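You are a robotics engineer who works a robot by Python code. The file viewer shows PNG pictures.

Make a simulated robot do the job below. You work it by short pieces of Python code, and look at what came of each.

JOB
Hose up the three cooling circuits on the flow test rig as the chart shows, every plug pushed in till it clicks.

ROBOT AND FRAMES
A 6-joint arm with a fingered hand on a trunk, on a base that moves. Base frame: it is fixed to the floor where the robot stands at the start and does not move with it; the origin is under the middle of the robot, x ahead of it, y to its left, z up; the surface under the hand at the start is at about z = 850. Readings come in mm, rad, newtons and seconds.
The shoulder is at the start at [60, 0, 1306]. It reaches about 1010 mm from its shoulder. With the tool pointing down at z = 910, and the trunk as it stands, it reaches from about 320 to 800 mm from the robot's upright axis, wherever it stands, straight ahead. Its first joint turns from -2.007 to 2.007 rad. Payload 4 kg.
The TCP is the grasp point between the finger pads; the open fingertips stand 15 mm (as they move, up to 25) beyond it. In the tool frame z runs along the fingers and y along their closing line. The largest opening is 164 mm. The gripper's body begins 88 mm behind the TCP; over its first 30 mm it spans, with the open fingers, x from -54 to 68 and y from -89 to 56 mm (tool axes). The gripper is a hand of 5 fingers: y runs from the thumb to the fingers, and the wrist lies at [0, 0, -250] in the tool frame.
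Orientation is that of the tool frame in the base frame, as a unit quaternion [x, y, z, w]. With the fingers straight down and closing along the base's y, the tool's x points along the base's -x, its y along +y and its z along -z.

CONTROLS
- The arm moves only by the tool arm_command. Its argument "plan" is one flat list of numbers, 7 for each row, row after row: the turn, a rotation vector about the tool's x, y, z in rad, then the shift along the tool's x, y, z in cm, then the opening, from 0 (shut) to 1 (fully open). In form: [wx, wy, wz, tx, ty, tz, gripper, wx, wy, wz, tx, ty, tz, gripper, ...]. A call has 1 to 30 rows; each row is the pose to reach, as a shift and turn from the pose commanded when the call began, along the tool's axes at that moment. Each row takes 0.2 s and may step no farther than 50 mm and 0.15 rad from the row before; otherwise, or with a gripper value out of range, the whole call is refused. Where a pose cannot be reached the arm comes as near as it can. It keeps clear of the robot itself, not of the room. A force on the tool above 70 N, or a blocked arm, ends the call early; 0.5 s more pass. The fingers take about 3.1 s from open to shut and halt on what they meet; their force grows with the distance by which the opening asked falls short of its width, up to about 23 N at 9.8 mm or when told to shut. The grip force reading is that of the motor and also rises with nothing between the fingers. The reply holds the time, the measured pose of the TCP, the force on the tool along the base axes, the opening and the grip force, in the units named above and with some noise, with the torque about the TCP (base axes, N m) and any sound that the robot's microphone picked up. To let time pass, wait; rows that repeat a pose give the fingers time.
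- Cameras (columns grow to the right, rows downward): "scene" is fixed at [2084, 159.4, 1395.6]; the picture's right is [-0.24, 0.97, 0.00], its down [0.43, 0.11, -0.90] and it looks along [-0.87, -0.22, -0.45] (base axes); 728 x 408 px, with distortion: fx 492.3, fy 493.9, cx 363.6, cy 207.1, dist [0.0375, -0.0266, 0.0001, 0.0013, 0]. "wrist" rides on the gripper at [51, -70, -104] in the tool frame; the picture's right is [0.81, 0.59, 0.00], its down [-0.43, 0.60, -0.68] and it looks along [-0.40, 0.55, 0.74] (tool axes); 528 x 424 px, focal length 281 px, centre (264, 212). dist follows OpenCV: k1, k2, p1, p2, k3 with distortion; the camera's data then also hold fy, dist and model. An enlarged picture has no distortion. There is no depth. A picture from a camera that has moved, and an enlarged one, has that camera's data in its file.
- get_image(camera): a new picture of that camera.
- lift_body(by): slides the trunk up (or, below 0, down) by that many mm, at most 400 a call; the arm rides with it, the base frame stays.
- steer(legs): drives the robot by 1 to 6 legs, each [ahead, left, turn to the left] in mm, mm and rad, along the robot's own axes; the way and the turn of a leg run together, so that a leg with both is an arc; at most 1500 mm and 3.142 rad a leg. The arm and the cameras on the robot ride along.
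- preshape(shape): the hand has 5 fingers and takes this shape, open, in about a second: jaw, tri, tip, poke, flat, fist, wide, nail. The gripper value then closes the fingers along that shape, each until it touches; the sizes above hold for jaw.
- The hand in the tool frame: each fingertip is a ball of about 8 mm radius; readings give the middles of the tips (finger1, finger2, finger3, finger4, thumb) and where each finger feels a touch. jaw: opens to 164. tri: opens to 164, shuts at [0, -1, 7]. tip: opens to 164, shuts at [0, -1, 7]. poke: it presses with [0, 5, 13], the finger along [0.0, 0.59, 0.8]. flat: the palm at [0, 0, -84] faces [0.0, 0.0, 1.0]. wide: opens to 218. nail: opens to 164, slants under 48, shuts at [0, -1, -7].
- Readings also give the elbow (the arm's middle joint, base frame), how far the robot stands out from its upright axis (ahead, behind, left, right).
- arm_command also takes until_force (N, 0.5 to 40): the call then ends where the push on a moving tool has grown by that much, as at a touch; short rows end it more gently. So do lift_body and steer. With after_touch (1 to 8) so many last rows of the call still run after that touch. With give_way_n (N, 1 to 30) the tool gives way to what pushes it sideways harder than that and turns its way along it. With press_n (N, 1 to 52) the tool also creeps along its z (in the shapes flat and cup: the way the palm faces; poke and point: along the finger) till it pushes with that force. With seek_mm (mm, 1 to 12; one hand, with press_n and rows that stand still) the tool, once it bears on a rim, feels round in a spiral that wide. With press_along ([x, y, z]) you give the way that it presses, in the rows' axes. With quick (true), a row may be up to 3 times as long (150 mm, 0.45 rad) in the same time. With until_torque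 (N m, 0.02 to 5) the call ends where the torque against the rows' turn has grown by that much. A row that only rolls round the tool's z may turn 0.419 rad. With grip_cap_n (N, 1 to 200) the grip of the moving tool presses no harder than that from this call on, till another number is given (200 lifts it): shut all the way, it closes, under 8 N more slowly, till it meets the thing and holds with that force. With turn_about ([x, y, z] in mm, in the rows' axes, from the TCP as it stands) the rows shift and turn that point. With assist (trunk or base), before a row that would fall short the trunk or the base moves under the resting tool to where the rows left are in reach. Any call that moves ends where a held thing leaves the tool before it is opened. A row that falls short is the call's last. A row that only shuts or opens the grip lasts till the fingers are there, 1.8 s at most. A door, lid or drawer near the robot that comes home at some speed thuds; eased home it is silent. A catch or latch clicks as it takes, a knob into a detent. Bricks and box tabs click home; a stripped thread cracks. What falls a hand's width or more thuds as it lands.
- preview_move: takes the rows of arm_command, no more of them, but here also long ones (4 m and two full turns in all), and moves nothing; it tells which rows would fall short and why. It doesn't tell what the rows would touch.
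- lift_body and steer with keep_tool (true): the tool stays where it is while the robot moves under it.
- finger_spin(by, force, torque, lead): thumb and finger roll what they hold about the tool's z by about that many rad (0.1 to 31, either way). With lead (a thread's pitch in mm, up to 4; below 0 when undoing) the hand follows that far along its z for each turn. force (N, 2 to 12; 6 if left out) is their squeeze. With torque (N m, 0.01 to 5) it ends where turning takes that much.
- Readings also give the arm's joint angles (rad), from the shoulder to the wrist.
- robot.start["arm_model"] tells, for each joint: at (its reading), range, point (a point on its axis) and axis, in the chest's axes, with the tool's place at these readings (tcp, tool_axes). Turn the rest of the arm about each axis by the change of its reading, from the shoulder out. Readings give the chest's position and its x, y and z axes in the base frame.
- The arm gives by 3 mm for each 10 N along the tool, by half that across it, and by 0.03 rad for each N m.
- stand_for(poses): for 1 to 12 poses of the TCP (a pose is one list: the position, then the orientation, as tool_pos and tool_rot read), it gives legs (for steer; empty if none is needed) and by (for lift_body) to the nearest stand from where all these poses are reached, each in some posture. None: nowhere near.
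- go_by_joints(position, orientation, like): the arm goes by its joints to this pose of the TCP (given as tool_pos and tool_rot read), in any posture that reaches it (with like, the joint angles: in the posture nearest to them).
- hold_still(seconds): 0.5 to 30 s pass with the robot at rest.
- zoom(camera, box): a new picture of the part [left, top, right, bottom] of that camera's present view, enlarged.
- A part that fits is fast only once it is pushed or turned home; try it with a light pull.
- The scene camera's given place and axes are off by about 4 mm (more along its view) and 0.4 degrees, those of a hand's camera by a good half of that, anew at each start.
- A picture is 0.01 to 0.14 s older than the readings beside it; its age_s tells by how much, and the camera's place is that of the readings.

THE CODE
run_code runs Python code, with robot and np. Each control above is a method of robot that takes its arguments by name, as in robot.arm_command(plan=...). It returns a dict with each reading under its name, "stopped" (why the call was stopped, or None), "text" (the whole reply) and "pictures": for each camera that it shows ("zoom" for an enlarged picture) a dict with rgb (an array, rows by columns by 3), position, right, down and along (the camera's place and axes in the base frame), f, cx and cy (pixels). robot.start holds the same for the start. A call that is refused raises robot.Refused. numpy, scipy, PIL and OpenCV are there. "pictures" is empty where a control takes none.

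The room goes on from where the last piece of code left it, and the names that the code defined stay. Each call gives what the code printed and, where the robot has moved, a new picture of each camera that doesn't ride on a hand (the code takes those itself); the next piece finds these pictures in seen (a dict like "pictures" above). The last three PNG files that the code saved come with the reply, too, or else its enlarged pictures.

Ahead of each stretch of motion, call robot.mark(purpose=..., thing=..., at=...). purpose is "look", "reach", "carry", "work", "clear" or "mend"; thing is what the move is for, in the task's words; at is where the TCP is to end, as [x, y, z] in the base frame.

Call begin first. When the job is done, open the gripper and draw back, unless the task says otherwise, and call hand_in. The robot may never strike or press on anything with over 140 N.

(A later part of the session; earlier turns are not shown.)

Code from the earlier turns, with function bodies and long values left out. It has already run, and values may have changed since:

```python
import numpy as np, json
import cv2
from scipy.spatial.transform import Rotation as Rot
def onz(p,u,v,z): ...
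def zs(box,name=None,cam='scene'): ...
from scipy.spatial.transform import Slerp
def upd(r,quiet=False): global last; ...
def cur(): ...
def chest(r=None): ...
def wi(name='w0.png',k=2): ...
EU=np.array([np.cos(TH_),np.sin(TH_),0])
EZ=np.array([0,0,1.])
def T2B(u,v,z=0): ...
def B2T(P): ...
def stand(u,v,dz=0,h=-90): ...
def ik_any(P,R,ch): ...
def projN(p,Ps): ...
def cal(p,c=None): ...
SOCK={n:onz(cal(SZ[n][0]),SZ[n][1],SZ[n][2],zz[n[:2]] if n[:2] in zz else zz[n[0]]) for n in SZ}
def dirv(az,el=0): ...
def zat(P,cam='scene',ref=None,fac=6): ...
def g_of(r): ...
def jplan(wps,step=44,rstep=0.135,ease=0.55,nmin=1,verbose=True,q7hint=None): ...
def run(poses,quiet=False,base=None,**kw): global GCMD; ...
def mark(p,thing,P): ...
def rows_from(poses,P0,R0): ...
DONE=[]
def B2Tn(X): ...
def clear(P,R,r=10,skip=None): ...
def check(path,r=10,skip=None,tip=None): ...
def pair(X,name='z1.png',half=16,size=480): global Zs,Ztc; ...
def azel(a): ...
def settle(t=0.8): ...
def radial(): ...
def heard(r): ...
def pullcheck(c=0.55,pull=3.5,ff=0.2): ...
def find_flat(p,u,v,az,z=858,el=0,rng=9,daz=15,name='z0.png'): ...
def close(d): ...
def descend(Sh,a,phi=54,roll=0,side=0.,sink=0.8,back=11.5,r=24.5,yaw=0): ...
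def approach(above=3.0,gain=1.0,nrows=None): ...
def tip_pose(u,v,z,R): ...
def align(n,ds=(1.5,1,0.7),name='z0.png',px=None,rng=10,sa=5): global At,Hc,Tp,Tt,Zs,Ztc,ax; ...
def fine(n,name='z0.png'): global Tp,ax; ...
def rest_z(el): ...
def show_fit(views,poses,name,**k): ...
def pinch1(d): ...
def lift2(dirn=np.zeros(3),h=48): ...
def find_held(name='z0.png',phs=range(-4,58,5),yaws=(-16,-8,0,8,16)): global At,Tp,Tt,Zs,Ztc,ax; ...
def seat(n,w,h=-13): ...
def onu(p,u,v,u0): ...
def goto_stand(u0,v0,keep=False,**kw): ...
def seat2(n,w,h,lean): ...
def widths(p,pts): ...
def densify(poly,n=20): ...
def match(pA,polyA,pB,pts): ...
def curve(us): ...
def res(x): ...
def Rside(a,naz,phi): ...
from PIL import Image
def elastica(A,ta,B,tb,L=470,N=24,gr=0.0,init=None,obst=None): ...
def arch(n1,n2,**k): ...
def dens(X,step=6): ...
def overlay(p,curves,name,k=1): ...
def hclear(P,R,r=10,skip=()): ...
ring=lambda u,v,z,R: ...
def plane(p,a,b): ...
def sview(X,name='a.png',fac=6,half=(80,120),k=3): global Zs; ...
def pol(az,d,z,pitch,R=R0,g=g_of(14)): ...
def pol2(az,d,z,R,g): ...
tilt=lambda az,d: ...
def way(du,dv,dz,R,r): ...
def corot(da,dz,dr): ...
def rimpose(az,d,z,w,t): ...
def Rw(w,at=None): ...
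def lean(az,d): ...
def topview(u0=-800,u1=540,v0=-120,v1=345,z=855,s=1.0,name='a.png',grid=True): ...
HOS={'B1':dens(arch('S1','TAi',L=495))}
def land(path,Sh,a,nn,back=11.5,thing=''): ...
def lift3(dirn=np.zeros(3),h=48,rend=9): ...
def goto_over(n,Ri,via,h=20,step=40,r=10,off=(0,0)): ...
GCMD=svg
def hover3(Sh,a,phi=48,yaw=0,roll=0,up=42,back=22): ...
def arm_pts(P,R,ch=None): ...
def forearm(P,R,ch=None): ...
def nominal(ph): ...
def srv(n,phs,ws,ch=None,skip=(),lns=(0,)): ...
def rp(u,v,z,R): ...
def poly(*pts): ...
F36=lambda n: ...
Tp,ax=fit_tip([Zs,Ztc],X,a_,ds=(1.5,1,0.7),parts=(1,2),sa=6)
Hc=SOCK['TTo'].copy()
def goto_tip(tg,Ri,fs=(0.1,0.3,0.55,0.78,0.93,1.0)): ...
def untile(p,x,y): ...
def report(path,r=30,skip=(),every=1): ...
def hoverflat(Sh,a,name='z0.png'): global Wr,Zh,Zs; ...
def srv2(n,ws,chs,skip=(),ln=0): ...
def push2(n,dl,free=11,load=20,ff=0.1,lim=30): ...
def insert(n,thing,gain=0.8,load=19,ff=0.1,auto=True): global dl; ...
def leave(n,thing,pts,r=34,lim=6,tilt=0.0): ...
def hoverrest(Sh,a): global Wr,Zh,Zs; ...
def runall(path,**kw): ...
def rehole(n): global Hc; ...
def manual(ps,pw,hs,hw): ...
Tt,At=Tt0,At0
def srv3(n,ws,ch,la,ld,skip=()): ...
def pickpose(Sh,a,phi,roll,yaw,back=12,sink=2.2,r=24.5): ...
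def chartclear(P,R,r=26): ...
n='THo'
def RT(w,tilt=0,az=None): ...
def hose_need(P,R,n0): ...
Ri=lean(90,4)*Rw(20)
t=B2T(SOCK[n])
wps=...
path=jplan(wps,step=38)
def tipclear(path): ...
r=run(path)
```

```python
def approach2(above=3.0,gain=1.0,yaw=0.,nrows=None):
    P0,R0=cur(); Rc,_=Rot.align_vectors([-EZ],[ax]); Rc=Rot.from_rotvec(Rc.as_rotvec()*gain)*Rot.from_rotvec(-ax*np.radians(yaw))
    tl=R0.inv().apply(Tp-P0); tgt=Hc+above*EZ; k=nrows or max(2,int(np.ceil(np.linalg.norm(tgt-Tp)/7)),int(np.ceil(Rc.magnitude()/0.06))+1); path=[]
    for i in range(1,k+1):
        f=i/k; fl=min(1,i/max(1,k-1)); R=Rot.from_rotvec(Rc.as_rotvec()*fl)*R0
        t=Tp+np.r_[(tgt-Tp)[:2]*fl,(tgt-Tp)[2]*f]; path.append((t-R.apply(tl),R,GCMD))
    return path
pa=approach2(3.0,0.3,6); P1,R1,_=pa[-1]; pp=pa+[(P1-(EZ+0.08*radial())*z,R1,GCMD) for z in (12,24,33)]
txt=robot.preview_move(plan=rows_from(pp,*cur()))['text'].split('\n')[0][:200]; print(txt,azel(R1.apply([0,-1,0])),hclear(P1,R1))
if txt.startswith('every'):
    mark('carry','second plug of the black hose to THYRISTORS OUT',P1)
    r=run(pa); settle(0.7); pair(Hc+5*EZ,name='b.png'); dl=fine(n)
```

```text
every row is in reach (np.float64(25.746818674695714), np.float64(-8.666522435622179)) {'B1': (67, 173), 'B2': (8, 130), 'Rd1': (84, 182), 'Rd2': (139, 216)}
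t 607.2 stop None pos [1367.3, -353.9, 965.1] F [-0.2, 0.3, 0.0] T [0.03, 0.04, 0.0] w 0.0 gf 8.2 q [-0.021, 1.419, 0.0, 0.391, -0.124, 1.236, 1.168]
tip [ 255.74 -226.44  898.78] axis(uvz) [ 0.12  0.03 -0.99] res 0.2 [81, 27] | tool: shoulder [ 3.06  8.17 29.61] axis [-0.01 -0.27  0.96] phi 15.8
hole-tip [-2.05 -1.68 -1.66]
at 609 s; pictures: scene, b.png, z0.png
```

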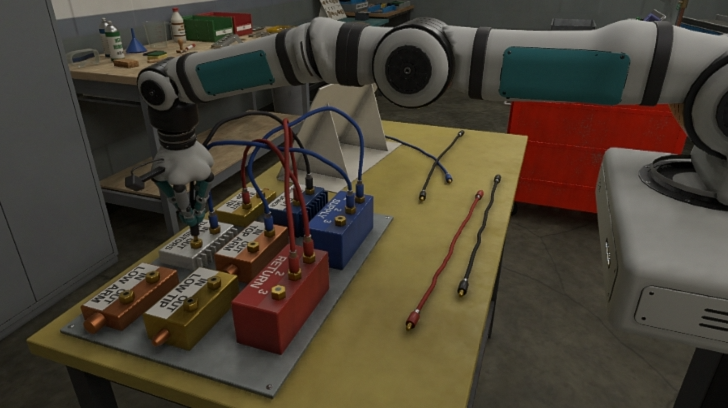

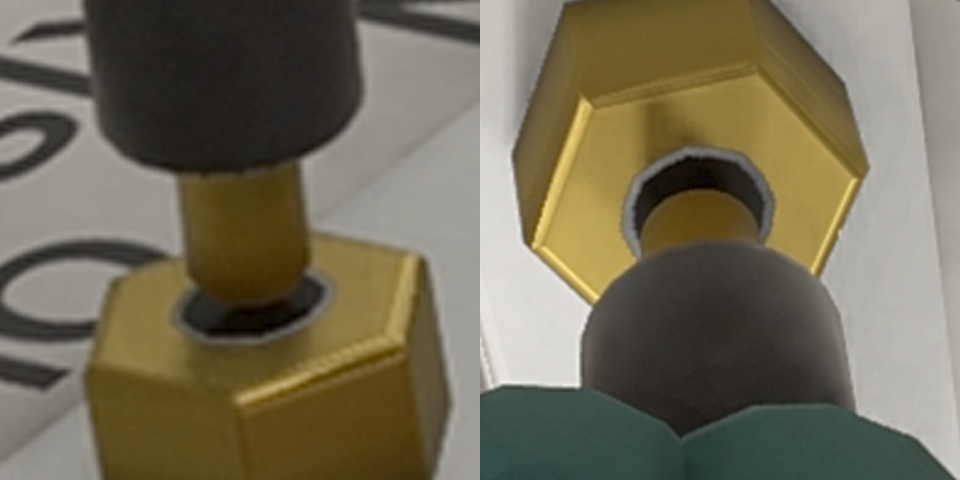

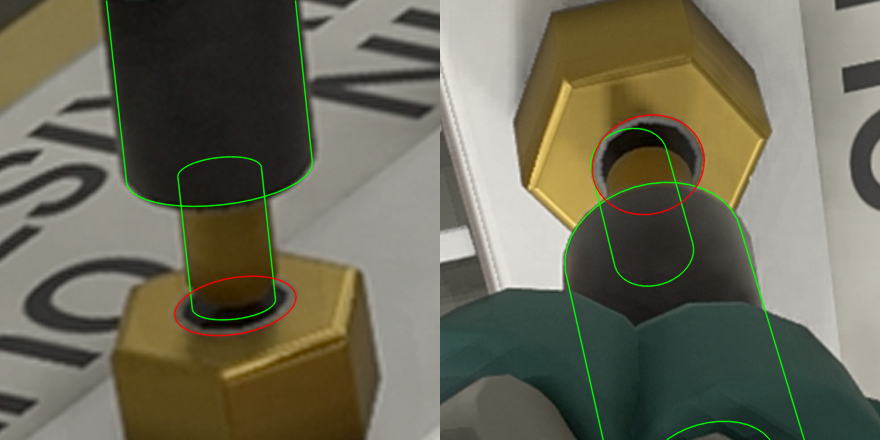

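```python
dl=manual((232,292),(650-440,182),(235,305),(648-440,163)); print(dl)
```

```text
hole-tip [ 0.56  0.04 -1.46] [0.49365098512194805, 0.493650985121888]
[ 0.57 -0.02 -1.46]
at 609 s; pictures: none, as the robot has not moved
```

```python
mark('work','second plug of the black hose in THYRISTORS OUT',cur()[0]-20*EZ)
r=push2(n,np.r_[dl[:2]*0.8,0],free=11,load=20,ff=0.08)
```

```text
t 612.0 stop None pos [1368.2, -354.7, 945.6] F [-0.2, -1.4, 19.0] T [-0.09, 0.16, 0.03] w 0.0 gf 8.3 q [-0.024, 1.473, 0.0, 0.347, -0.129, 1.216, 1.175]
HEARD ['heard: snap'] moved [  1.92  -1.06 -19.81] [[7.6, -1.6, 10.9], [9.7, 8.5, 11.9], [-8.6, 8.9, 13.9], [-7.7, -0.6, 10.4], [-0.5, -7.5, 10.5]]
at 613 s; pictures: scene, z1.png
```

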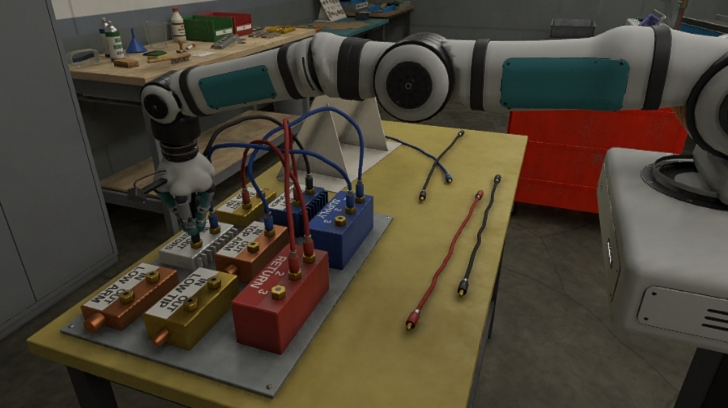

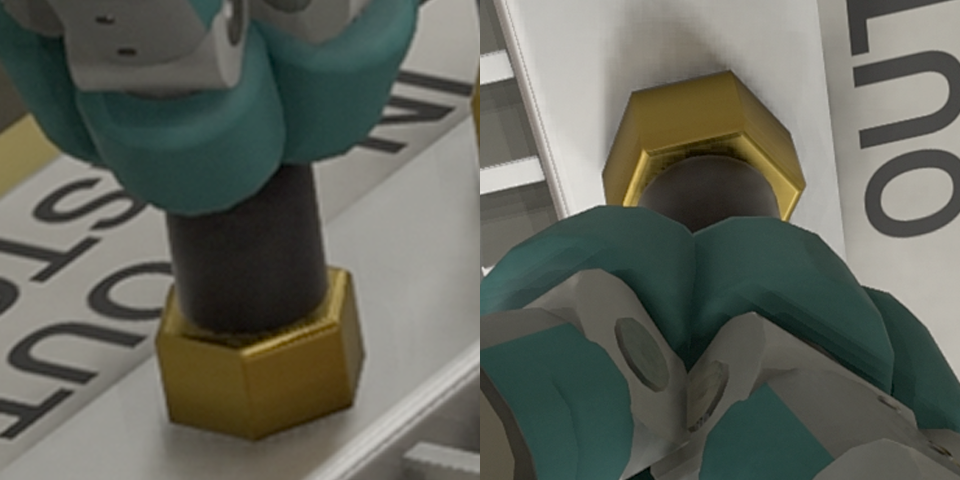

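```python
mark('work','second plug of the black hose in THYRISTORS OUT',cur()[0]+5*EZ)
r=pullcheck(c=0.8,pull=5); pair(Hc+8*EZ,half=28); Wr=cal(wi('a.png')); Z=zs([130,70,330,260],'b.png')
P0,R0=cur(); 
for d_,z in ((0,0),(40,5),(80,15),(120,45)):
    P=P0+dirv(25)*d_+z*EZ; print(d_,hclear(P,R0,31),clear(P,R0,31,n))
```

```text
t 613.9 stop None pos [1368.6, -357.0, 952.0] F [0.4, -0.9, -4.6] T [0.02, -0.02, 0.05] w 0.0 gf 8.5 q [-0.023, 1.485, 0.0, 0.3, -0.122, 1.264, 1.166]
moved [ 0.4 -2.3  6.4] []
0 {'B1': (67, 173), 'B2': (3, 131), 'Rd1': (90, 185), 'Rd2': (143, 221)} (25, 'THi*')
40 {'B1': (75, 200), 'B2': (41, 164), 'Rd1': (104, 201), 'Rd2': (141, 220)} (36, 'TA')
80 {'B1': (93, 231), 'B2': (80, 198), 'Rd1': (117, 217), 'Rd2': (136, 222)} (43, 'LT')
120 {'B1': (123, 269), 'B2': (107, 234), 'Rd1': (125, 239), 'Rd2': (126, 232)} (69, 'LTi*')
at 616 s; pictures: scene, z1.png, a.png, b.png
```

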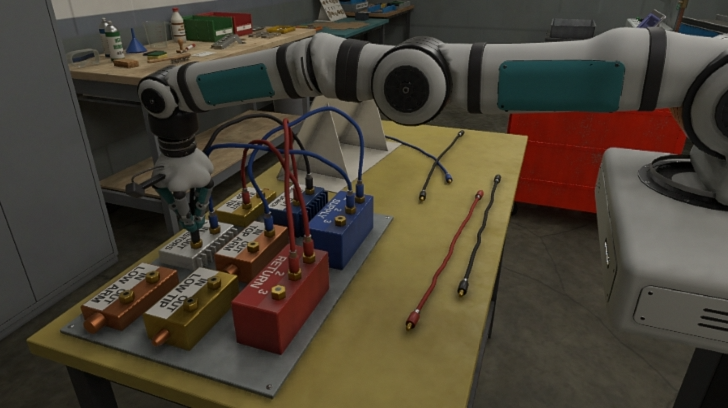

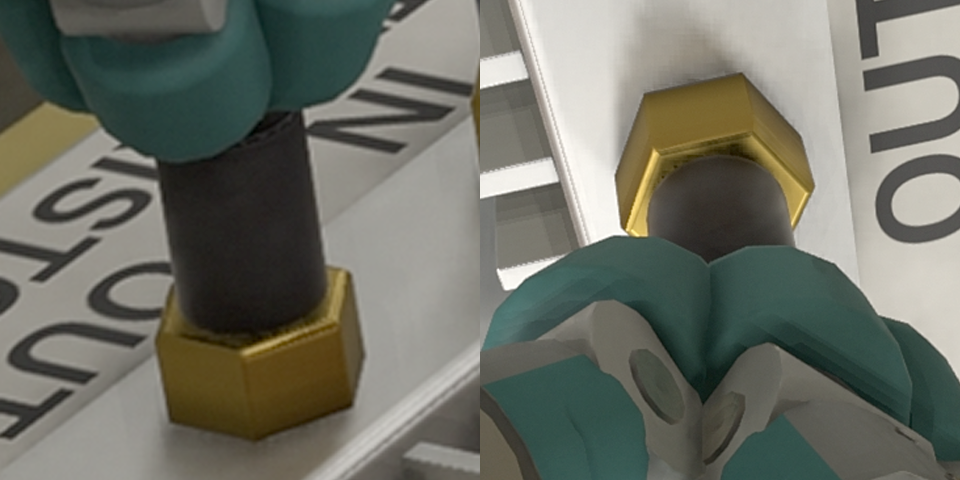

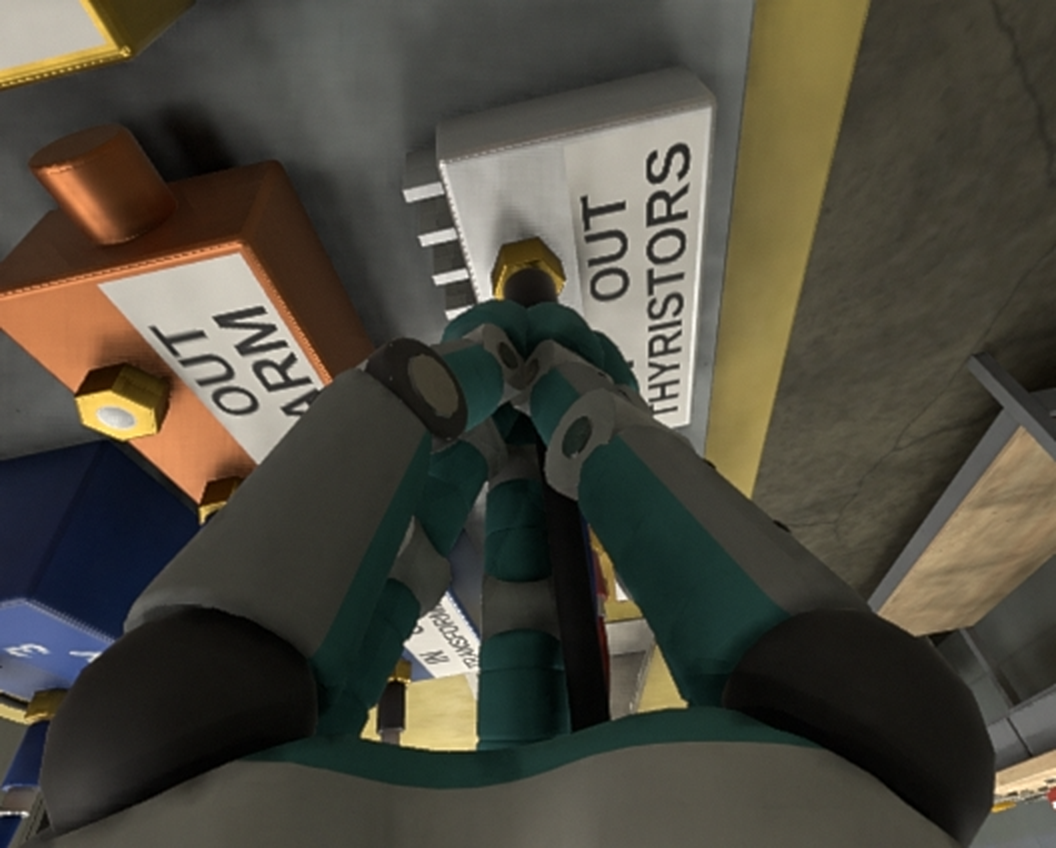

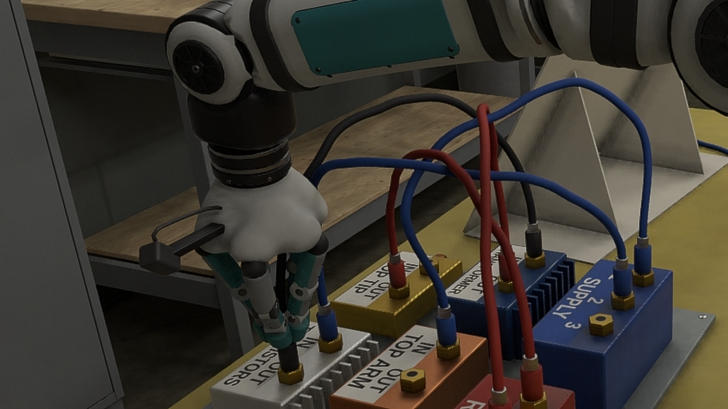

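```python
DONE.append('THo')
r=leave(n,'second plug of the black hose in THYRISTORS OUT',[(0,70,10),(8,50,40)],r=31)
Wr=cal(wi('a.png')); Z=zs([130,70,400,280],'b.png')
```

```text
min clearance (28, 'THi*') at row 1 of 27
w 26 [0.14, 0.24, 0.29, 0.32, 0.34, 0.35, 0.36]
t 623.7 stop None pos [1477.4, -307.2, 1003.0] F [-0.2, 0.2, -0.4] T [-0.01, -0.02, -0.03] w 45.4 gf 0.1 q [-0.169, 1.068, 0.0, 0.956, -0.15, 1.04, 1.353]
[]
at 624 s; pictures: scene, a.png, b.png
```

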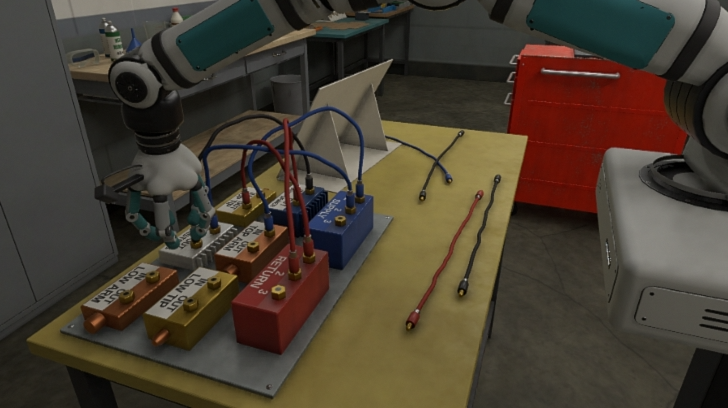

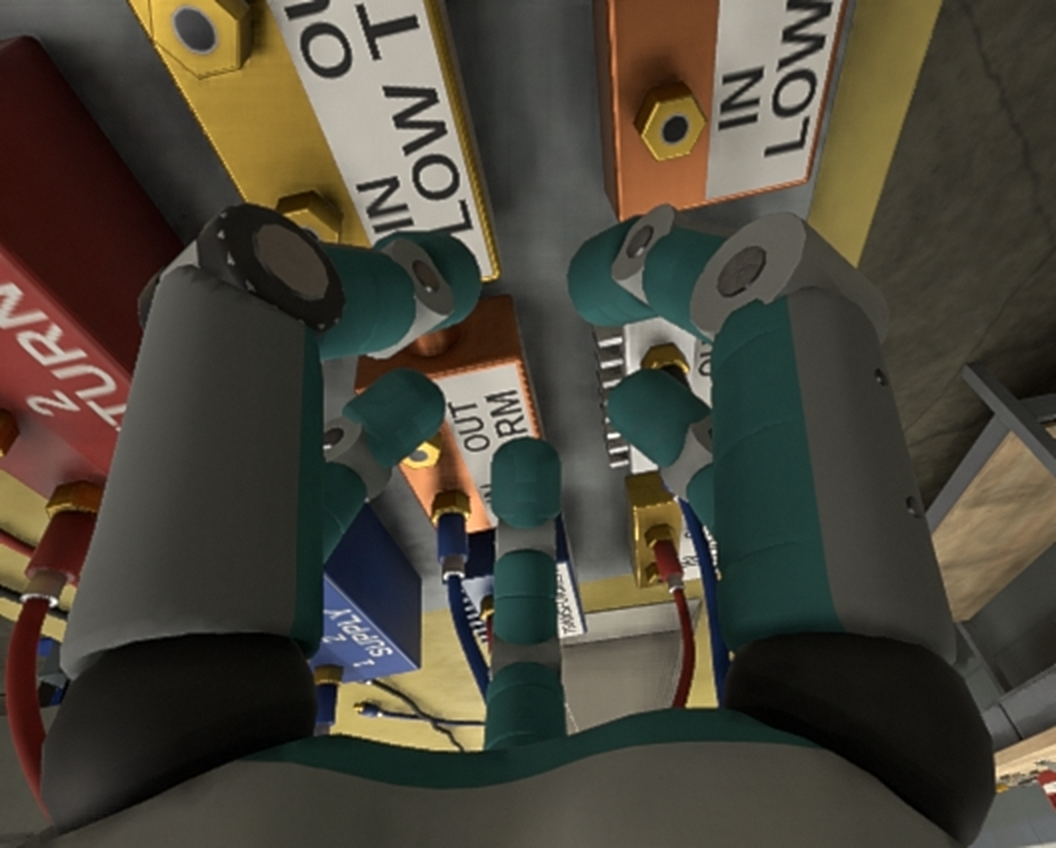

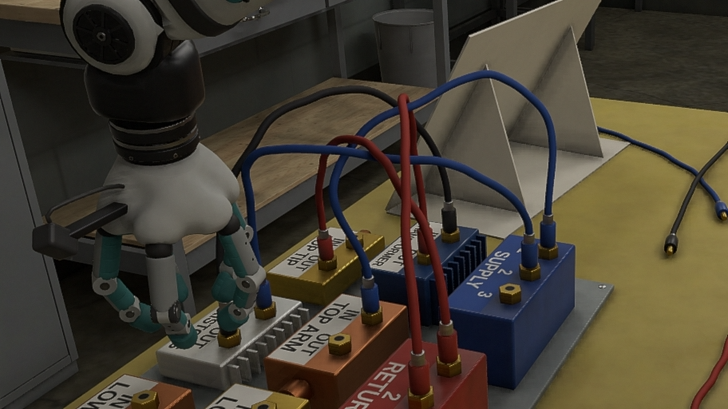

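```python
Zc=cal(Z)
def onplane(p,px,A,B,bow=0):
    e=(B-A).copy(); e[2]=0; e/=np.linalg.norm(e); m=np.cross(EZ,e); O=p['position']; d=onz(p,*px,900)-O
    return O+d*((A+m*bow-O)@m)/(d@m)
pxs=[(445,180),(436,152),(420,125),(385,97),(345,91),(305,100),(272,117),(247,158)]
for bw in (0,-15,-30):
    pts=[F36('TRi')]+[onplane(Zc,q,SOCK['TRi'],SOCK['THo'],bw*k) for q,k in zip(pxs,(0.1,0.25,0.45,0.8,1,1,1,0.8))]+[SOCK['THo']+90*EZ,F36('THo')]
    print(bw,round(np.linalg.norm(np.diff(pts,axis=0),axis=1).sum()),B2Tn(np.array(pts)).round().astype(int).tolist())
    if bw==-15: HOS['K2']=dens(np.array(pts))
im=Zc['rgb'].copy()
for H in HOS.values():
    for q in projN(Zc,H): cv2.circle(im,(int(q[0]),int(q[1])),1,(0,255,0),-1)
Image.fromarray(im).resize((1456,int(1456*im.shape[0]/im.shape[1]))).save('b.png')
```

```text
0 484 [[13, -97, 964], [15, -98, 990], [24, -103, 1026], [40, -112, 1061], [76, -131, 1100], [116, -153, 1115], [155, -174, 1115], [186, -191, 1105], [213, -206, 1071], [254, -228, 988], [254, -228, 934]]
-15 479 [[13, -97, 964], [14, -99, 989], [20, -105, 1024], [33, -115, 1058], [64, -138, 1096], [102, -162, 1110], [141, -183, 1110], [173, -201, 1100], [203, -214, 1067], [254, -228, 988], [254, -228, 934]]
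-30 476 [[13, -97, 964], [12, -100, 988], [16, -107, 1022], [26, -119, 1055], [52, -145, 1091], [87, -171, 1105], [127, -193, 1105], [160, -211, 1095], [193, -222, 1062], [254, -228, 988], [254, -228, 934]]
at 624 s; pictures: b.png
```

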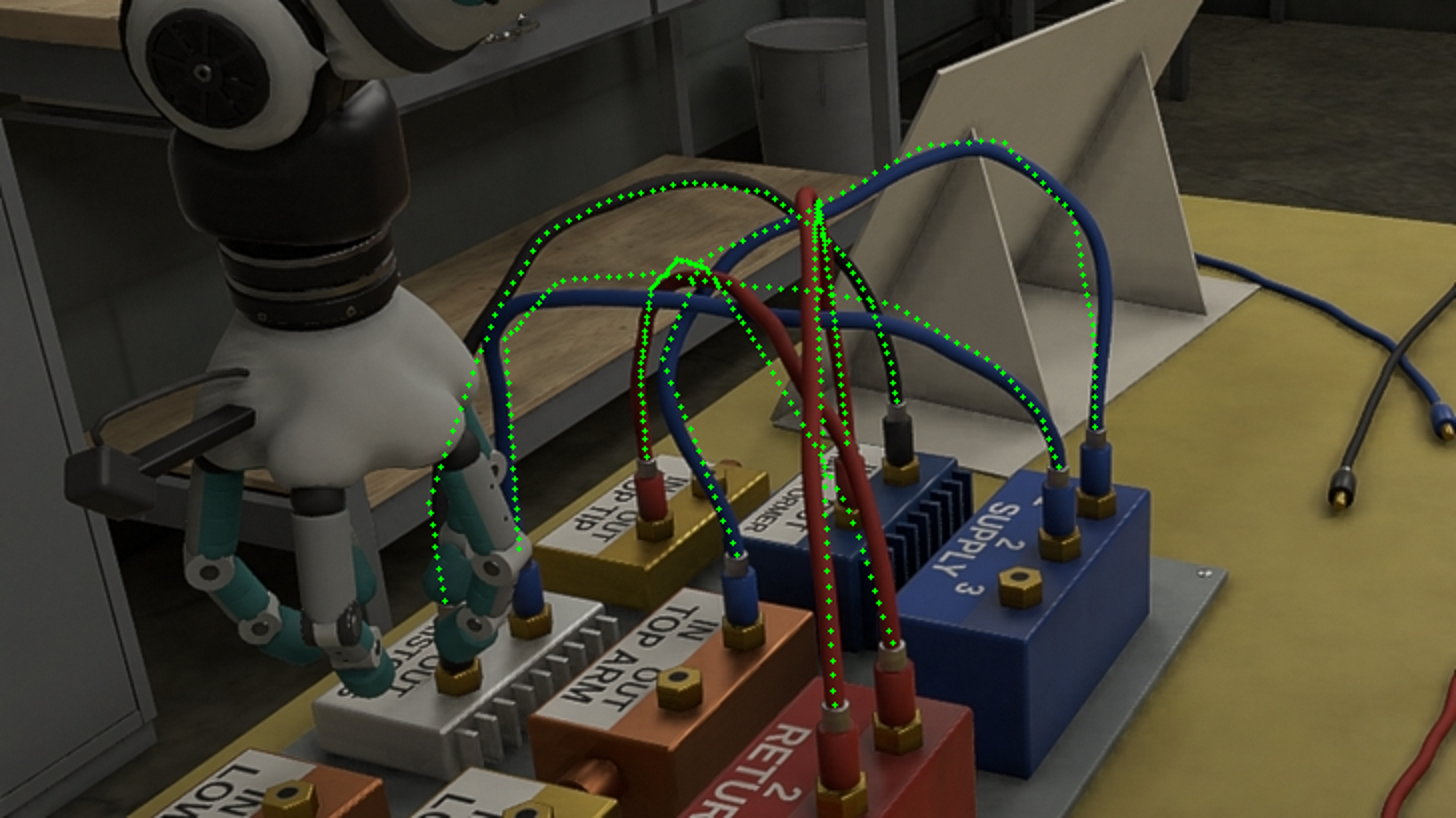

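```python
def setphi(p):
    global Tt,At
    ph=np.radians(p); At=np.array([0,-np.sin(ph),np.cos(ph)]); Tt=np.array([0,7+p*0.15,12.5-p*0.14])+52*At
for p_,ld in ((7,4),(15,3),(27,2)):
    setphi(p_); print('phi',p_); srv3('TTi',(0,15,30,45,60,75,90,110,130,150),stand(50,622,-47),90,ld)
```

```text
phi 7
TTi w 0 -9.0 (8, 'TTo*') [{'Rd1': (1, 64), 'K2': (24, 67)}, {'Rd1': (-12, 49)}] {'B1': -1, 'K2': 34} cam [ 110. -270. 1052.]
TTi w 15 -9.0 (12, 'TTo*') [{'Rd1': (0, 42), 'K2': (23, 39)}, {'Rd1': (1, 27), 'K2': (24, 57)}] {'B1': 22} cam [ 121. -243. 1051.]
TTi w 30 0.3 (19, 'TTo*') [{'Rd1': (14, 20), 'K2': (20, 16)}, {'Rd1': (14, 5), 'K2': (20, 43)}] {} cam [ 124. -214. 1048.]
TTi w 45 0.38 (15, 'TTo*') [{'Rd1': (15, -1), 'K2': (14, 2)}, {'Rd1': (0, -13), 'K2': (18, 38)}] {} cam [ 120. -186. 1046.]
TTi w 60 0.44 (14, 'TTo*') [{'Rd1': (8, -2), 'K2': (13, 2)}, {'Rd1': (-6, -1), 'K2': (18, 36)}] {} cam [ 109. -159. 1045.]
TTi w 75 0.47 (18, 'TTo*') [{'Rd1': (8, 23), 'Rd2': (65, 25), 'K2': (15, -5)}, {'Rd1': (6, 26), 'Rd2': (61, 18), 'K2': (20, 25)}] {} cam [  91. -136. 1043.]
TTi w 90 0.48 (25, 'TTo*') [{'Rd1': (19, 51), 'Rd2': (75, 19), 'K2': (23, -7)}, {'Rd1': (21, 53), 'Rd2': (70, 6), 'K2': (25, 10)}] {} cam [  68. -118. 1042.]
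TTi w 110 0.45 (27, 'TTo*') [{'K2': (23, -5)}, {'Rd1': (16, 87), 'Rd2': (68, 28), 'K2': (29, -19)}] {} cam [  31. -105. 1041.]
TTi w 130 0.38 (26, 'TTo*') [{'Rd1': (25, 118), 'K2': (27, 22)}, {'Rd1': (11, 113), 'K2': (32, 6)}] {} cam [  -8. -106. 1041.]
TTi w 150 0.26 (28, 'TTo*') [{'Rd1': (25, 141)}, {'Rd1': (16, 133)}] {} cam [ -44. -119. 1042.]
phi 15
TTi w 0 -9.0 (2, 'TTo*') [{'Rd1': (-6, 64), 'K2': (20, 65)}, {'Rd1': (-11, 48), 'K2': (19, 77)}] {'B1': 7, 'K2': 24} cam [ 126. -274. 1036.]
TTi w 15 0.19 (7, 'TTo*') [{'Rd1': (-6, 39), 'K2': (14, 37)}, {'Rd1': (-12, 26), 'K2': (8, 53)}] {'B1': 13, 'K2': 22} cam [ 136. -243. 1034.]
TTi w 30 0.42 (15, 'TTo*') [{'Rd1': (10, 15), 'K2': (10, 18)}, {'Rd1': (4, 4), 'K2': (1, 45)}] {'K2': 19} cam [ 138. -210. 1032.]
TTi w 45 0.55 (10, 'TTo*') [{'Rd1': (9, -14), 'K2': (6, 15)}, {'Rd1': (-7, -2), 'K2': (-4, 53)}] {'K2': 22} cam [ 131. -178. 1031.]
TTi w 60 0.65 (11, 'TTo*') [{'Rd1': (1, -6), 'K2': (0, 12)}, {'Rd1': (-6, 16), 'K2': (-4, 48)}] {'K2': 27} cam [ 117. -149. 1029.]
TTi w 75 0.71 (16, 'TTo*') [{'Rd1': (7, 26), 'Rd2': (59, 10), 'K2': (4, 6)}, {'Rd1': (10, 39), 'Rd2': (49, 7), 'K2': (1, 32)}] {'K2': 33} cam [  95. -124. 1028.]
TTi w 90 0.73 (22, 'TR') [{'Rd1': (21, 58), 'Rd2': (71, 6), 'K2': (12, -8)}, {'Rd1': (25, 66), 'Rd2': (61, -8), 'K2': (10, 12)}] {} cam [  68. -106. 1027.]
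TTi w 110 0.67 (24, 'TR') [{'K2': (16, -3)}, {'Rd1': (17, 100), 'Rd2': (61, 29), 'K2': (21, -14)}] {} cam [  26.  -94. 1026.]
TTi w 130 0.55 (28, 'TTo*') [{'K2': (26, 26)}, {'Rd1': (16, 127), 'K2': (29, 13)}] {} cam [ -18.  -97. 1026.]
TTi w 150 0.35 (30, 'TR') [{}, {'Rd1': (23, 146)}] {} cam [ -58. -115. 1027.]
phi 27
TTi w 0 -9.0 (-9, 'TTo*') [{'Rd1': (-10, 62), 'K2': (9, 64)}, {'Rd1': (-13, 54), 'K2': (-3, 76)}] {'B1': 0, 'Rd1': 33, 'Rd2': 16, 'K2': 0} cam [ 144. -278. 1007.]
TTi w 15 0.2 (1, 'TTo*') [{'B2': (68, 25), 'Rd1': (-14, 38), 'K2': (-9, 35)}, {'B2': (46, 22), 'Rd1': (-22, 36), 'K2': (-24, 52)}] {'B1': -12, 'Rd1': 25, 'Rd2': 6, 'K2': -6} cam [ 154. -242. 1006.]
TTi w 30 0.51 (9, 'TTo*') [{'B2': (72, 18), 'Rd1': (-4, 13), 'K2': (-21, 27)}, {'B2': (49, 18), 'Rd1': (-16, 24), 'K2': (-36, 50)}] {'B1': 8, 'Rd1': 20, 'Rd2': 19, 'K2': -5} cam [ 154. -205. 1004.]
TTi w 45 0.73 (4, 'TTo*') [{'B1': (53, 20), 'Rd1': (-2, -6), 'K2': (-22, 39)}, {'B1': (28, 34), 'Rd1': (-16, 27), 'Rd2': (24, 71), 'K2': (-28, 70)}] {'B1': 10, 'Rd1': 29, 'Rd2': 19, 'K2': 1} cam [ 144. -169. 1003.]
TTi w 60 0.91 (6, 'TTo*') [{'B1': (53, 26), 'Rd1': (-6, 15), 'K2': (-18, 39)}, {'Rd1': (-1, 42), 'Rd2': (20, 37), 'K2': (-33, 69)}] {'B1': 16, 'Rd2': 21, 'K2': 11} cam [ 126. -137. 1002.]
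TTi w 75 1.04 (13, 'TR') [{'Rd1': (9, 43), 'Rd2': (40, -4), 'K2': (-14, 26)}, {'Rd1': (14, 65), 'Rd2': (31, 0), 'K2': (-27, 46)}] {'B1': 29, 'K2': 20} cam [ 100. -110. 1001.]
TTi w 90 1.08 (12, 'TR') [{'Rd1': (26, 74), 'Rd2': (52, -8), 'K2': (-3, 8)}, {'Rd1': (22, 89), 'Rd2': (41, -15), 'K2': (-10, 19)}] {} cam [  68.  -91. 1000.]
TTi w 110 0.95 (13, 'TR') [{'K2': (8, 2)}, {'Rd1': (21, 119), 'K2': (9, -6)}] {} cam [  19.  -81. 1000.]
TTi w 130 0.72 (20, 'TR') [{'K2': (24, 29)}, {'Rd1': (26, 145), 'K2': (24, 21)}] {'chart': 30} cam [ -30.  -87. 1000.]
TTi w 150 0.42 (15, 'chart') [{}, {}] {'chart': 10} cam [ -74. -110. 1001.]
at 624 s; pictures: none, as the robot has not moved
```

```python
Zs=zat(T2B(-190,125,858)); x=find_flat(Zs,-205,123,8); Sh,a=T2B(x[0],x[1],858),dirv(x[2])
Ph,Rp=hover3(Sh,a,54,0,0); print(B2T(Ph),[ik_any(Ph,Rp,stand(u0,622,-47)) for u0 in (30,50,70)])
P0,R0=cur(); sl=Slerp([0,1],Rot.concatenate([R0,Rp]))
path=jplan([(T2B(372,-140,1110),sl(0.1),g_of(31)),(T2B(345,-10,1195),sl(0.35),g_of(31)),(T2B(290,90,1205),sl(0.55),g_of(31))]); check(path); report(path)
P1,R1,_=path[-1]; print([hclear(P1-EU*d,R1,31) for d in (60,120,180,230)])
```

```text
plug shoulder u,v,az,z,el [-194.81  119.28    9.5   858.      0.  ] res 0.09 [78]
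[-215.34  115.85  917.37] [(array([0.69, 1.04, 0.  , 1.41, 0.42, 1.23, 0.46]), np.float64(0.1866916446979343)), (array([0.72, 1.07, 0.  , 1.35, 0.4 , 1.26, 0.46]), np.float64(0.15115580275959428)), (array([0.74, 1.1 , 0.  , 1.28, 0.39, 1.3 , 0.46]), np.float64(0.1136044279263404))]
rows 12 joint margins [1.79 0.52 0.72 2.56 0.22 1.66] q end [0.12 0.2  0.   1.84 0.3  1.19 1.02]
min clearance (79, 'LTi*') at row 1 of 12
{'B1': (118, 266), 'B2': (95, 230), 'Rd1': (104, 231), 'Rd2': (92, 224), 'K2': (88, 230)} forearm {'B1': 224, 'B2': 194, 'Rd1': 195, 'Rd2': 175, 'K2': 220, 'chart': 483}
[{'B1': (104, 233), 'B2': (133, 263), 'Rd1': (147, 254), 'Rd2': (103, 216), 'K2': (234, 332)}, {'B1': (67, 200), 'B2': (127, 245), 'Rd1': (159, 250), 'Rd2': (113, 204), 'K2': (217, 310)}, {'B1': (58, 177), 'B2': (137, 239), 'Rd1': (181, 256), 'Rd2': (129, 207), 'K2': (205, 293)}, {'B1': (67, 168), 'B2': (153, 243), 'Rd1': (204, 266), 'Rd2': (146, 217), 'K2': (205, 285)}]
at 624 s; pictures: z0.png
```

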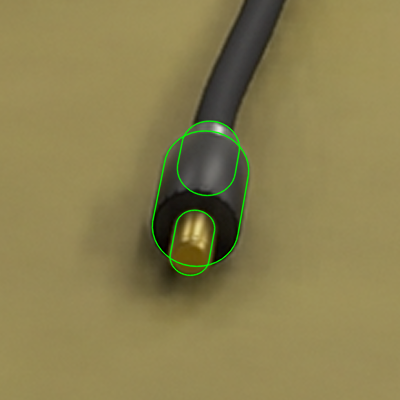

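```python
mark('reach','black hose plug',Ph)
r=run(path); print(heard(r))
r=goto_stand(35,624)
P0,R0=cur(); sl=Slerp([0,1],Rot.concatenate([R0,Rp]))
path=jplan([(T2B(-110,125,1110),sl(0.6),g_of(32)),(T2B(-205,118,975),sl(0.97),g_of(32)),(Ph,Rp,g_of(32))]); check(path); report(path)
hc=min(min(min(v) for v in hclear(P,R,32).values()) for P,R,g in path)
if hc>25:
    r=run(path); print(heard(r)); Sh,a=hoverflat(Sh,a); print(B2T(Sh),azel(a))
```

```text
t 626.6 stop None pos [1430.1, -47.2, 1205.8] F [0.0, -0.1, -0.1] T [0.0, -0.01, -0.01] w 45.4 gf 0.0 q [0.11, 0.19, 0.0, 1.861, 0.3, 1.178, 1.028]
[]
t 628.8 stop None pos [1186.9, -21.8, 1205.4] F [0.5, 1.0, 0.3] T [0.02, 0.02, 0.03] w 45.4 gf 0.0 q [0.108, 0.192, 0.0, 1.859, 0.298, 1.178, 1.03]
leg [   0.94 -245.17    0.  ] now [  37.34  623.58 1258.6 ] -90.5 []
rows 12 joint margins [1.27 0.52 0.71 2.45 0.14 2.  ] q end [0.69 1.05 0.   1.38 0.42 1.24 0.46]
min clearance (37, 'table') at row 12 of 12
{'B1': (76, 163), 'B2': (162, 247), 'Rd1': (217, 273), 'Rd2': (158, 222), 'K2': (210, 257)} forearm {'B1': 273, 'B2': 363, 'Rd1': 389, 'Rd2': 335, 'K2': 365, 'chart': 145}
t 631.6 stop None pos [924.5, 26.1, 915.4] F [0.6, 0.5, 0.2] T [-0.04, 0.01, 0.0] w 47.1 gf 0.1 q [0.693, 1.049, 0.0, 1.386, 0.419, 1.243, 0.454]
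[]
plug shoulder u,v,az,z,el [-194.94  118.51    9.99  858.     -0.  ] res 0.19 [137]
[-194.94  118.51  858.  ] (np.float64(9.985131538254487), np.float64(0.0))
at 632 s; pictures: scene, a.png, z0.png
```

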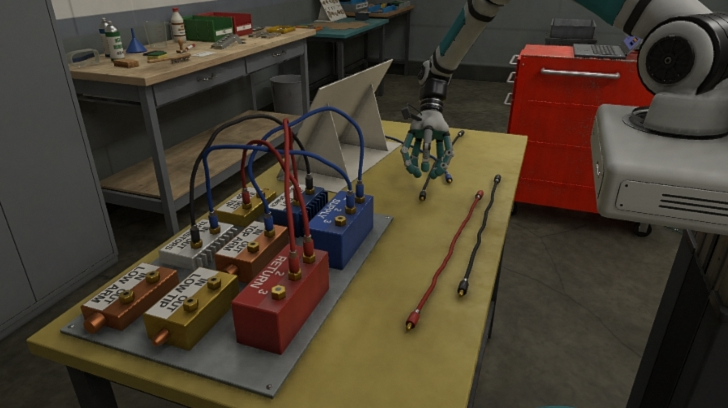

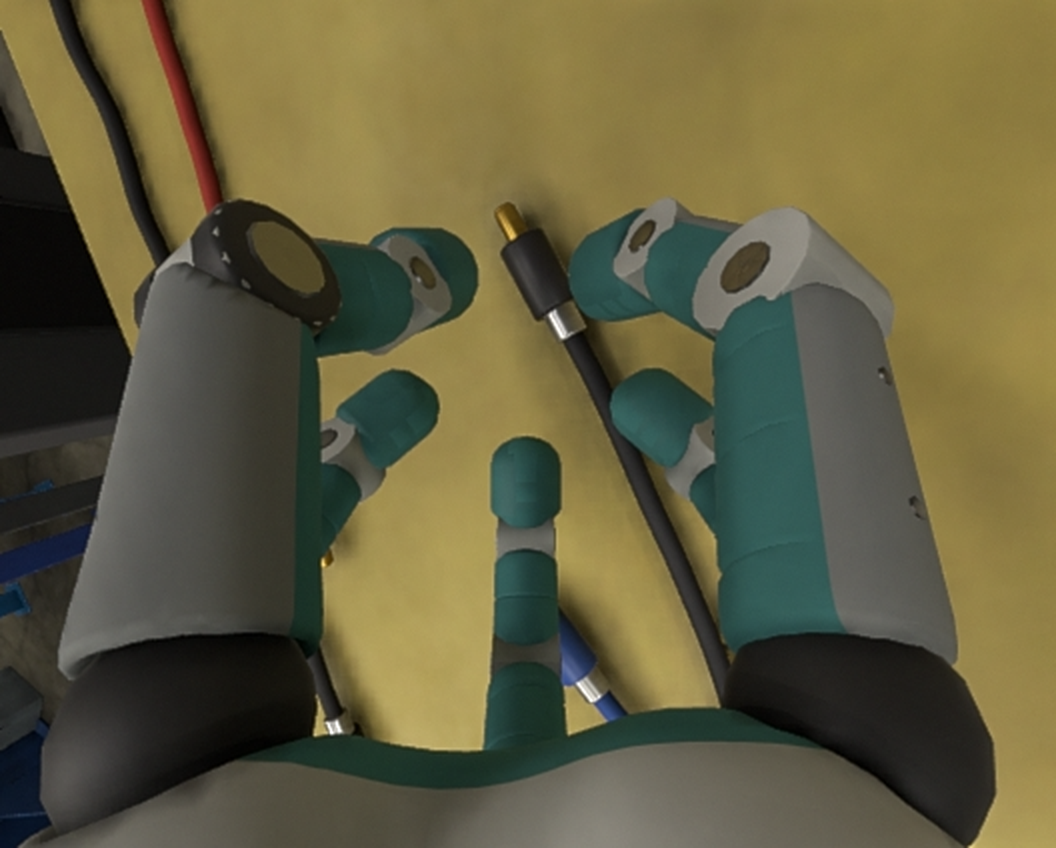

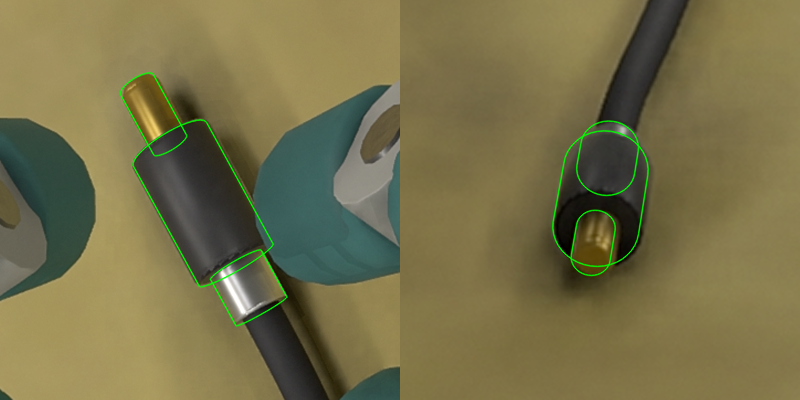

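```python
path,nn=descend(Sh,a,phi=54,sink=0.6,back=14); check(path)
r=land(path,Sh,a,nn,14,'black hose plug')
```

```text
min clearance (-2, 'table') at row 6 of 6
t 634.0 stop None pos [948.4, 22.9, 874.4] F [-1.0, 0.7, 2.8] T [0.0, 0.01, -0.01] w 33.3 gf 0.0 q [0.66, 1.108, 0.0, 1.4, 0.442, 1.166, 0.449]
[[22.4, -7.0, 6.8], [13.3, 18.9, 6.2], [-14.2, 19.2, 6.3], [-22.8, -7.8, 7.4], [-0.6, -24.3, 5.7]] [None, [12.6, 26.1, 11.8], [-14.1, 27.2, 10.7], None, None] []
tips z 857.7 857.6 ahead 2.0 side 2.3 down 0.4
at 634 s; pictures: scene, z1.png
```

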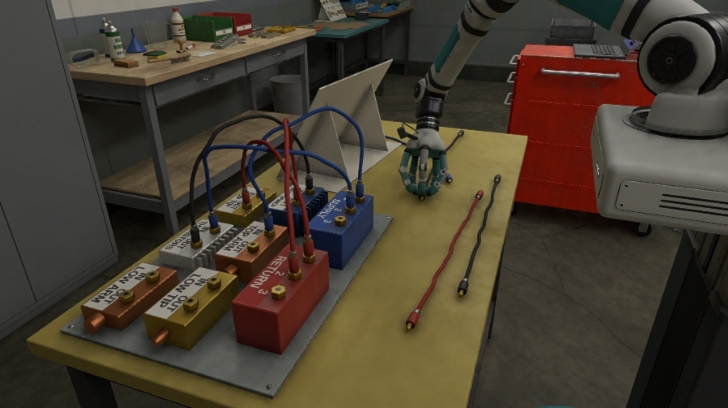

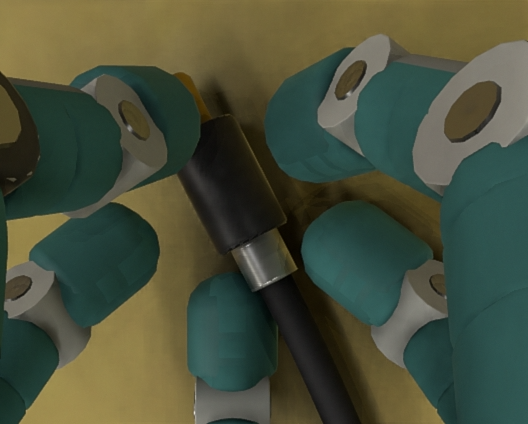

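```python
r=pinch1(nn*2.6-a*4.5-np.cross(nn,a)*1.5)
mark('carry','black hose plug',cur()[0]+55*EZ)
r=lift3(dirv(10)*0.15,h=55,rend=9); settle(2.5); r=upd(robot.hold_still(seconds=0.5)); print(r['fingertips']); find_held(); print(Tt,At)
```

```text
t 635.2 stop None pos [943.2, 23.9, 872.5] F [-0.7, 0.1, 1.4] T [0.0, 0.01, -0.02] w 22.2 gf 1.8 q [0.665, 1.119, 0.0, 1.386, 0.436, 1.173, 0.449]
[[18.8, -5.7, 7.2], [11.4, 15.6, 7.2], [-11.4, 14.8, 6.9], [-18.4, -5.6, 6.9], [0.5, -19.2, 6.0]] [None, None, [-10.6, 23.2, 11.7], None, None]
t 637.4 stop None pos [950.5, 25.9, 926.3] F [-0.8, 0.1, -0.5] T [0.01, 0.0, 0.06] w 0.1 gf 0.1 q [0.658, 0.986, 0.0, 1.48, 0.435, 1.206, 0.469]
[[9.3, -3.1, 11.5], [10.9, 9.8, 12.5], [-9.6, 9.3, 12.2], [-10.1, -2.4, 11.9], [-0.3, -11.2, 8.3]] None
t 639.9 stop None pos [950.3, 26.0, 926.2] F [-0.3, 0.1, -0.8] T [0.0, -0.01, 0.02] w 0.1 gf 7.6 q [0.658, 0.986, 0.0, 1.48, 0.435, 1.206, 0.469]
[[7.2, -2.0, 10.4], [10.1, 8.4, 11.9], [-8.2, 8.6, 12.6], [-5.6, -0.4, 10.5], [0.1, -8.6, 9.9]]
coarse 16 0 3.64 e 0.6
tip [-148.77  127.63  877.76] axis(uvz) [ 0.8   0.16 -0.57] res 0.15 [121, 54] | tool: shoulder [-1.28  6.67 27.98] axis [-0.02 -0.33  0.95] phi 19.0
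spacing 18.3 behind shoulder 15.5 axis outside pinch by 3.4 side -2.0
[-1.97 -6.02 64.85] [-0.02 -0.33  0.95]
at 641 s; pictures: scene, z0.png
```

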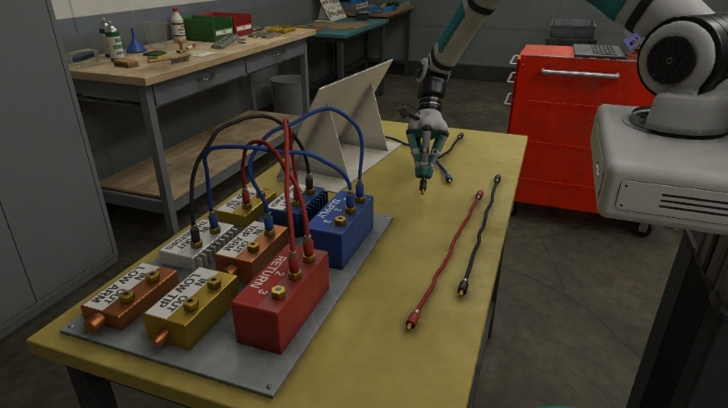

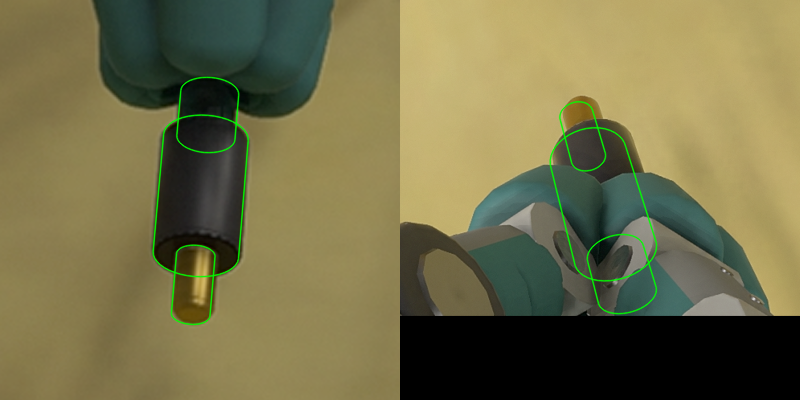

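```python
Tt=np.array([-1.0,-6.5,64.5]); At=Tt-np.array([0,7.5,12]); At/=np.linalg.norm(At); print(At)
n='TTi'
for la,ld in ((150,3),(180,3),(210,2)):
    print(la,ld); srv3(n,(15,20,25,30,35),chest(),la,ld)
```

```text
[-0.02 -0.26  0.97]
150 3
TTi w 15 -9.0 (12, 'TTo*') [{'Rd1': (-1, 41), 'K2': (20, 39)}, {'Rd1': (-2, 29), 'K2': (18, 56)}] {'B1': 5, 'K2': 31} cam [ 127. -245. 1044.]
TTi w 20 0.24 (15, 'TTo*') [{'Rd1': (3, 33), 'K2': (19, 30)}, {'Rd1': (1, 21), 'K2': (16, 50)}] {'B1': 31} cam [ 129. -234. 1044.]
TTi w 25 0.31 (17, 'TTo*') [{'Rd1': (8, 25), 'K2': (19, 22)}, {'Rd1': (6, 13), 'K2': (13, 47)}] {'K2': 34} cam [ 129. -223. 1044.]
TTi w 30 0.37 (20, 'TTo*') [{'Rd1': (14, 17), 'K2': (17, 15)}, {'Rd1': (11, 4), 'K2': (12, 45)}] {'K2': 34} cam [ 129. -213. 1043.]
TTi w 35 0.43 (20, 'TTo*') [{'Rd1': (20, 8), 'K2': (14, 10)}, {'Rd1': (10, -3), 'K2': (10, 43)}] {'K2': 34} cam [ 127. -202. 1043.]
180 3
TTi w 15 -9.0 (12, 'TTo*') [{'Rd1': (-1, 45), 'K2': (24, 42)}, {'Rd1': (-3, 33), 'K2': (24, 58)}] {} cam [ 126. -249. 1045.]
TTi w 20 -9.0 (15, 'TTo*') [{'Rd1': (3, 36), 'K2': (24, 33)}, {'Rd1': (2, 25), 'K2': (21, 52)}] {} cam [ 127. -238. 1045.]
TTi w 25 0.21 (17, 'TTo*') [{'Rd1': (7, 28), 'K2': (24, 25)}, {'Rd1': (6, 17), 'K2': (19, 48)}] {'B1': 29} cam [ 128. -227. 1045.]
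TTi w 30 0.29 (20, 'TTo*') [{'Rd1': (13, 20), 'K2': (20, 18)}, {'Rd1': (10, 9), 'K2': (17, 45)}] {} cam [ 128. -217. 1045.]
TTi w 35 0.35 (21, 'TTo*') [{'Rd1': (19, 12), 'K2': (18, 12)}, {'Rd1': (12, 1), 'K2': (16, 43)}] {} cam [ 126. -206. 1045.]
210 2
TTi w 15 -9.0 (11, 'TTo*') [{'Rd1': (-3, 47), 'K2': (25, 44)}, {'Rd1': (-6, 35), 'K2': (25, 58)}] {'B1': 32} cam [ 130. -252. 1042.]
TTi w 20 -9.0 (13, 'TTo*') [{'Rd1': (0, 39), 'K2': (24, 34)}, {'Rd1': (-2, 27), 'K2': (22, 52)}] {'B1': -8, 'K2': 27} cam [ 131. -241. 1042.]
TTi w 25 -9.0 (15, 'TTo*') [{'Rd1': (5, 31), 'K2': (24, 26)}, {'Rd1': (2, 19), 'K2': (20, 48)}] {'B1': 15, 'K2': 33} cam [ 131. -230. 1042.]
TTi w 30 0.21 (18, 'TTo*') [{'Rd1': (10, 22), 'K2': (21, 19)}, {'Rd1': (6, 11), 'K2': (18, 45)}] {'B1': 27} cam [ 131. -219. 1042.]
TTi w 35 0.29 (20, 'TTo*') [{'Rd1': (16, 14), 'K2': (19, 13)}, {'Rd1': (12, 3), 'K2': (16, 44)}] {} cam [ 130. -209. 1042.]
at 641 s; pictures: none, as the robot has not moved
```

```python
Ri=lean(150,3)*Rw(24); t=B2T(SOCK[n])
wps=[tip_pose(-85,110,965,RT(-5,42)),tip_pose(-50,15,1012,RT(-22,26,-45)),tip_pose(-35,-120,1000,RT(-30,19,-72)),tip_pose(-5,-218,962,RT(-5,10,-75)),tip_pose(t[0],t[1],t[2]+20,Ri)]
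path=jplan(wps,step=36); check(path); report(path); print(tipclear(path))
for P,R,g in path: print(B2T(P+R.apply(Tt)).round(),B2T(P+R.apply([55,-75,-112])).round(),clear(P,R,10,n),{k:v for k,v in hclear(P,R).items() if min(v)<40})
print(robot.preview_move(plan=rows_from(path[:30],*cur()))['text'][:300])
```

```text
rows 22 joint margins [1.3  0.71 0.51 2.34 0.22 0.83] q end [-0.05  1.33  0.    0.54 -0.21  1.14  1.27]
min clearance (41, 'TTo*') at row 22 of 22
{'B1': (59, 79), 'B2': (105, 47), 'Rd1': (5, 24), 'Rd2': (63, 116), 'K2': (3, 26)} forearm {'B1': 65, 'B2': 136, 'Rd1': 110, 'Rd2': 95, 'K2': 66, 'chart': 151}
[223, 202, 177, 153, 135, 125, 118, 107, 88, 80, 56, 43, 44, 54, 72, 77, 69, 63, 58, 54, 51, 50]
[-144.  125.  885.] [-182.   62. 1069.] (63, 'table') {}
[-131.  121.  906.] [-167.   61. 1090.] (84, 'table') {}
[-111.  120.  931.] [-145.   64. 1117.] (112, 'table') {}
[-91. 119. 955.] [-120.   66. 1143.] (139, 'table') {}
[-84.  97. 972.] [-102.   49. 1163.] (144, 'S') {}
[-82.  73. 984.] [ -86.   30. 1177.] (138, 'S1*') {}
[-79.  48. 996.] [ -68.   10. 1190.] (132, 'S1*') {}
[ -66.   22. 1010.] [ -42.  -10. 1203.] (125, 'S1*') {}
[ -42.    7. 1010.] [ -13.  -32. 1202.] (105, 'S1*') {}
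[ -39.  -26. 1008.] [  -4.  -70. 1197.] (101, 'S1*') {}
[ -39.  -60. 1006.] [   2. -107. 1193.] (91, 'chart') {}
[ -38.  -94. 1003.] [   9. -142. 1189.] (71, 'chart') {'K2': (34, 82)}
[ -33. -127.  999.] [  22. -175. 1182.] (59, 'chart') {'K2': (21, 77)}
[ -25. -159.  993.] [  40. -206. 1174.] (66, 'chart') {'K2': (10, 72)}
[ -17. -188.  985.] [  62. -233. 1160.] (83, 'TRi*') {'K2': (3, 70)}
[ -10. -207.  975.] [  81. -248. 1145.] (86, 'TRi*') {'Rd1': (39, 88), 'K2': (12, 67)}
[  -5. -218.  961.] [  95. -253. 1128.] (85, 'TRi*') {'Rd1': (27, 75), 'K2': (13, 59)}
[  -1. -225.  948.] [ 106. -251. 1112.] (71, 'TTo*') {'Rd1': (17, 61), 'K2': (14, 50)}
[   4. -228.  937.] [ 116. -245. 1099.] (60, 'TTo*') {'Rd1': (10, 49), 'K2': (16, 41)}
[   8. -228.  927.] [ 123. -237. 1088.] (50, 'TTo*') {'Rd1': (5, 37), 'K2': (18, 32)}
[  11. -228.  920.] [ 128. -228. 1080.] (43, 'TTo*') {'Rd1': (6, 27), 'K2': (19, 27)}
[  13. -227.  918.] [ 129. -226. 1077.] (41, 'TTo*') {'Rd1': (7, 24), 'K2': (19, 26)}
every row is in reach
fingertips at the last pose, as now bent (base frame): [[1129.0, -339.0, 972.0], [1120.0, -345.0, 973.0], [1114.0, -329.0, 972.0], [1124.0, -327.0, 972.0], [1133.0, -331.0, 970.0]]
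at 643 s; pictures: scene
```

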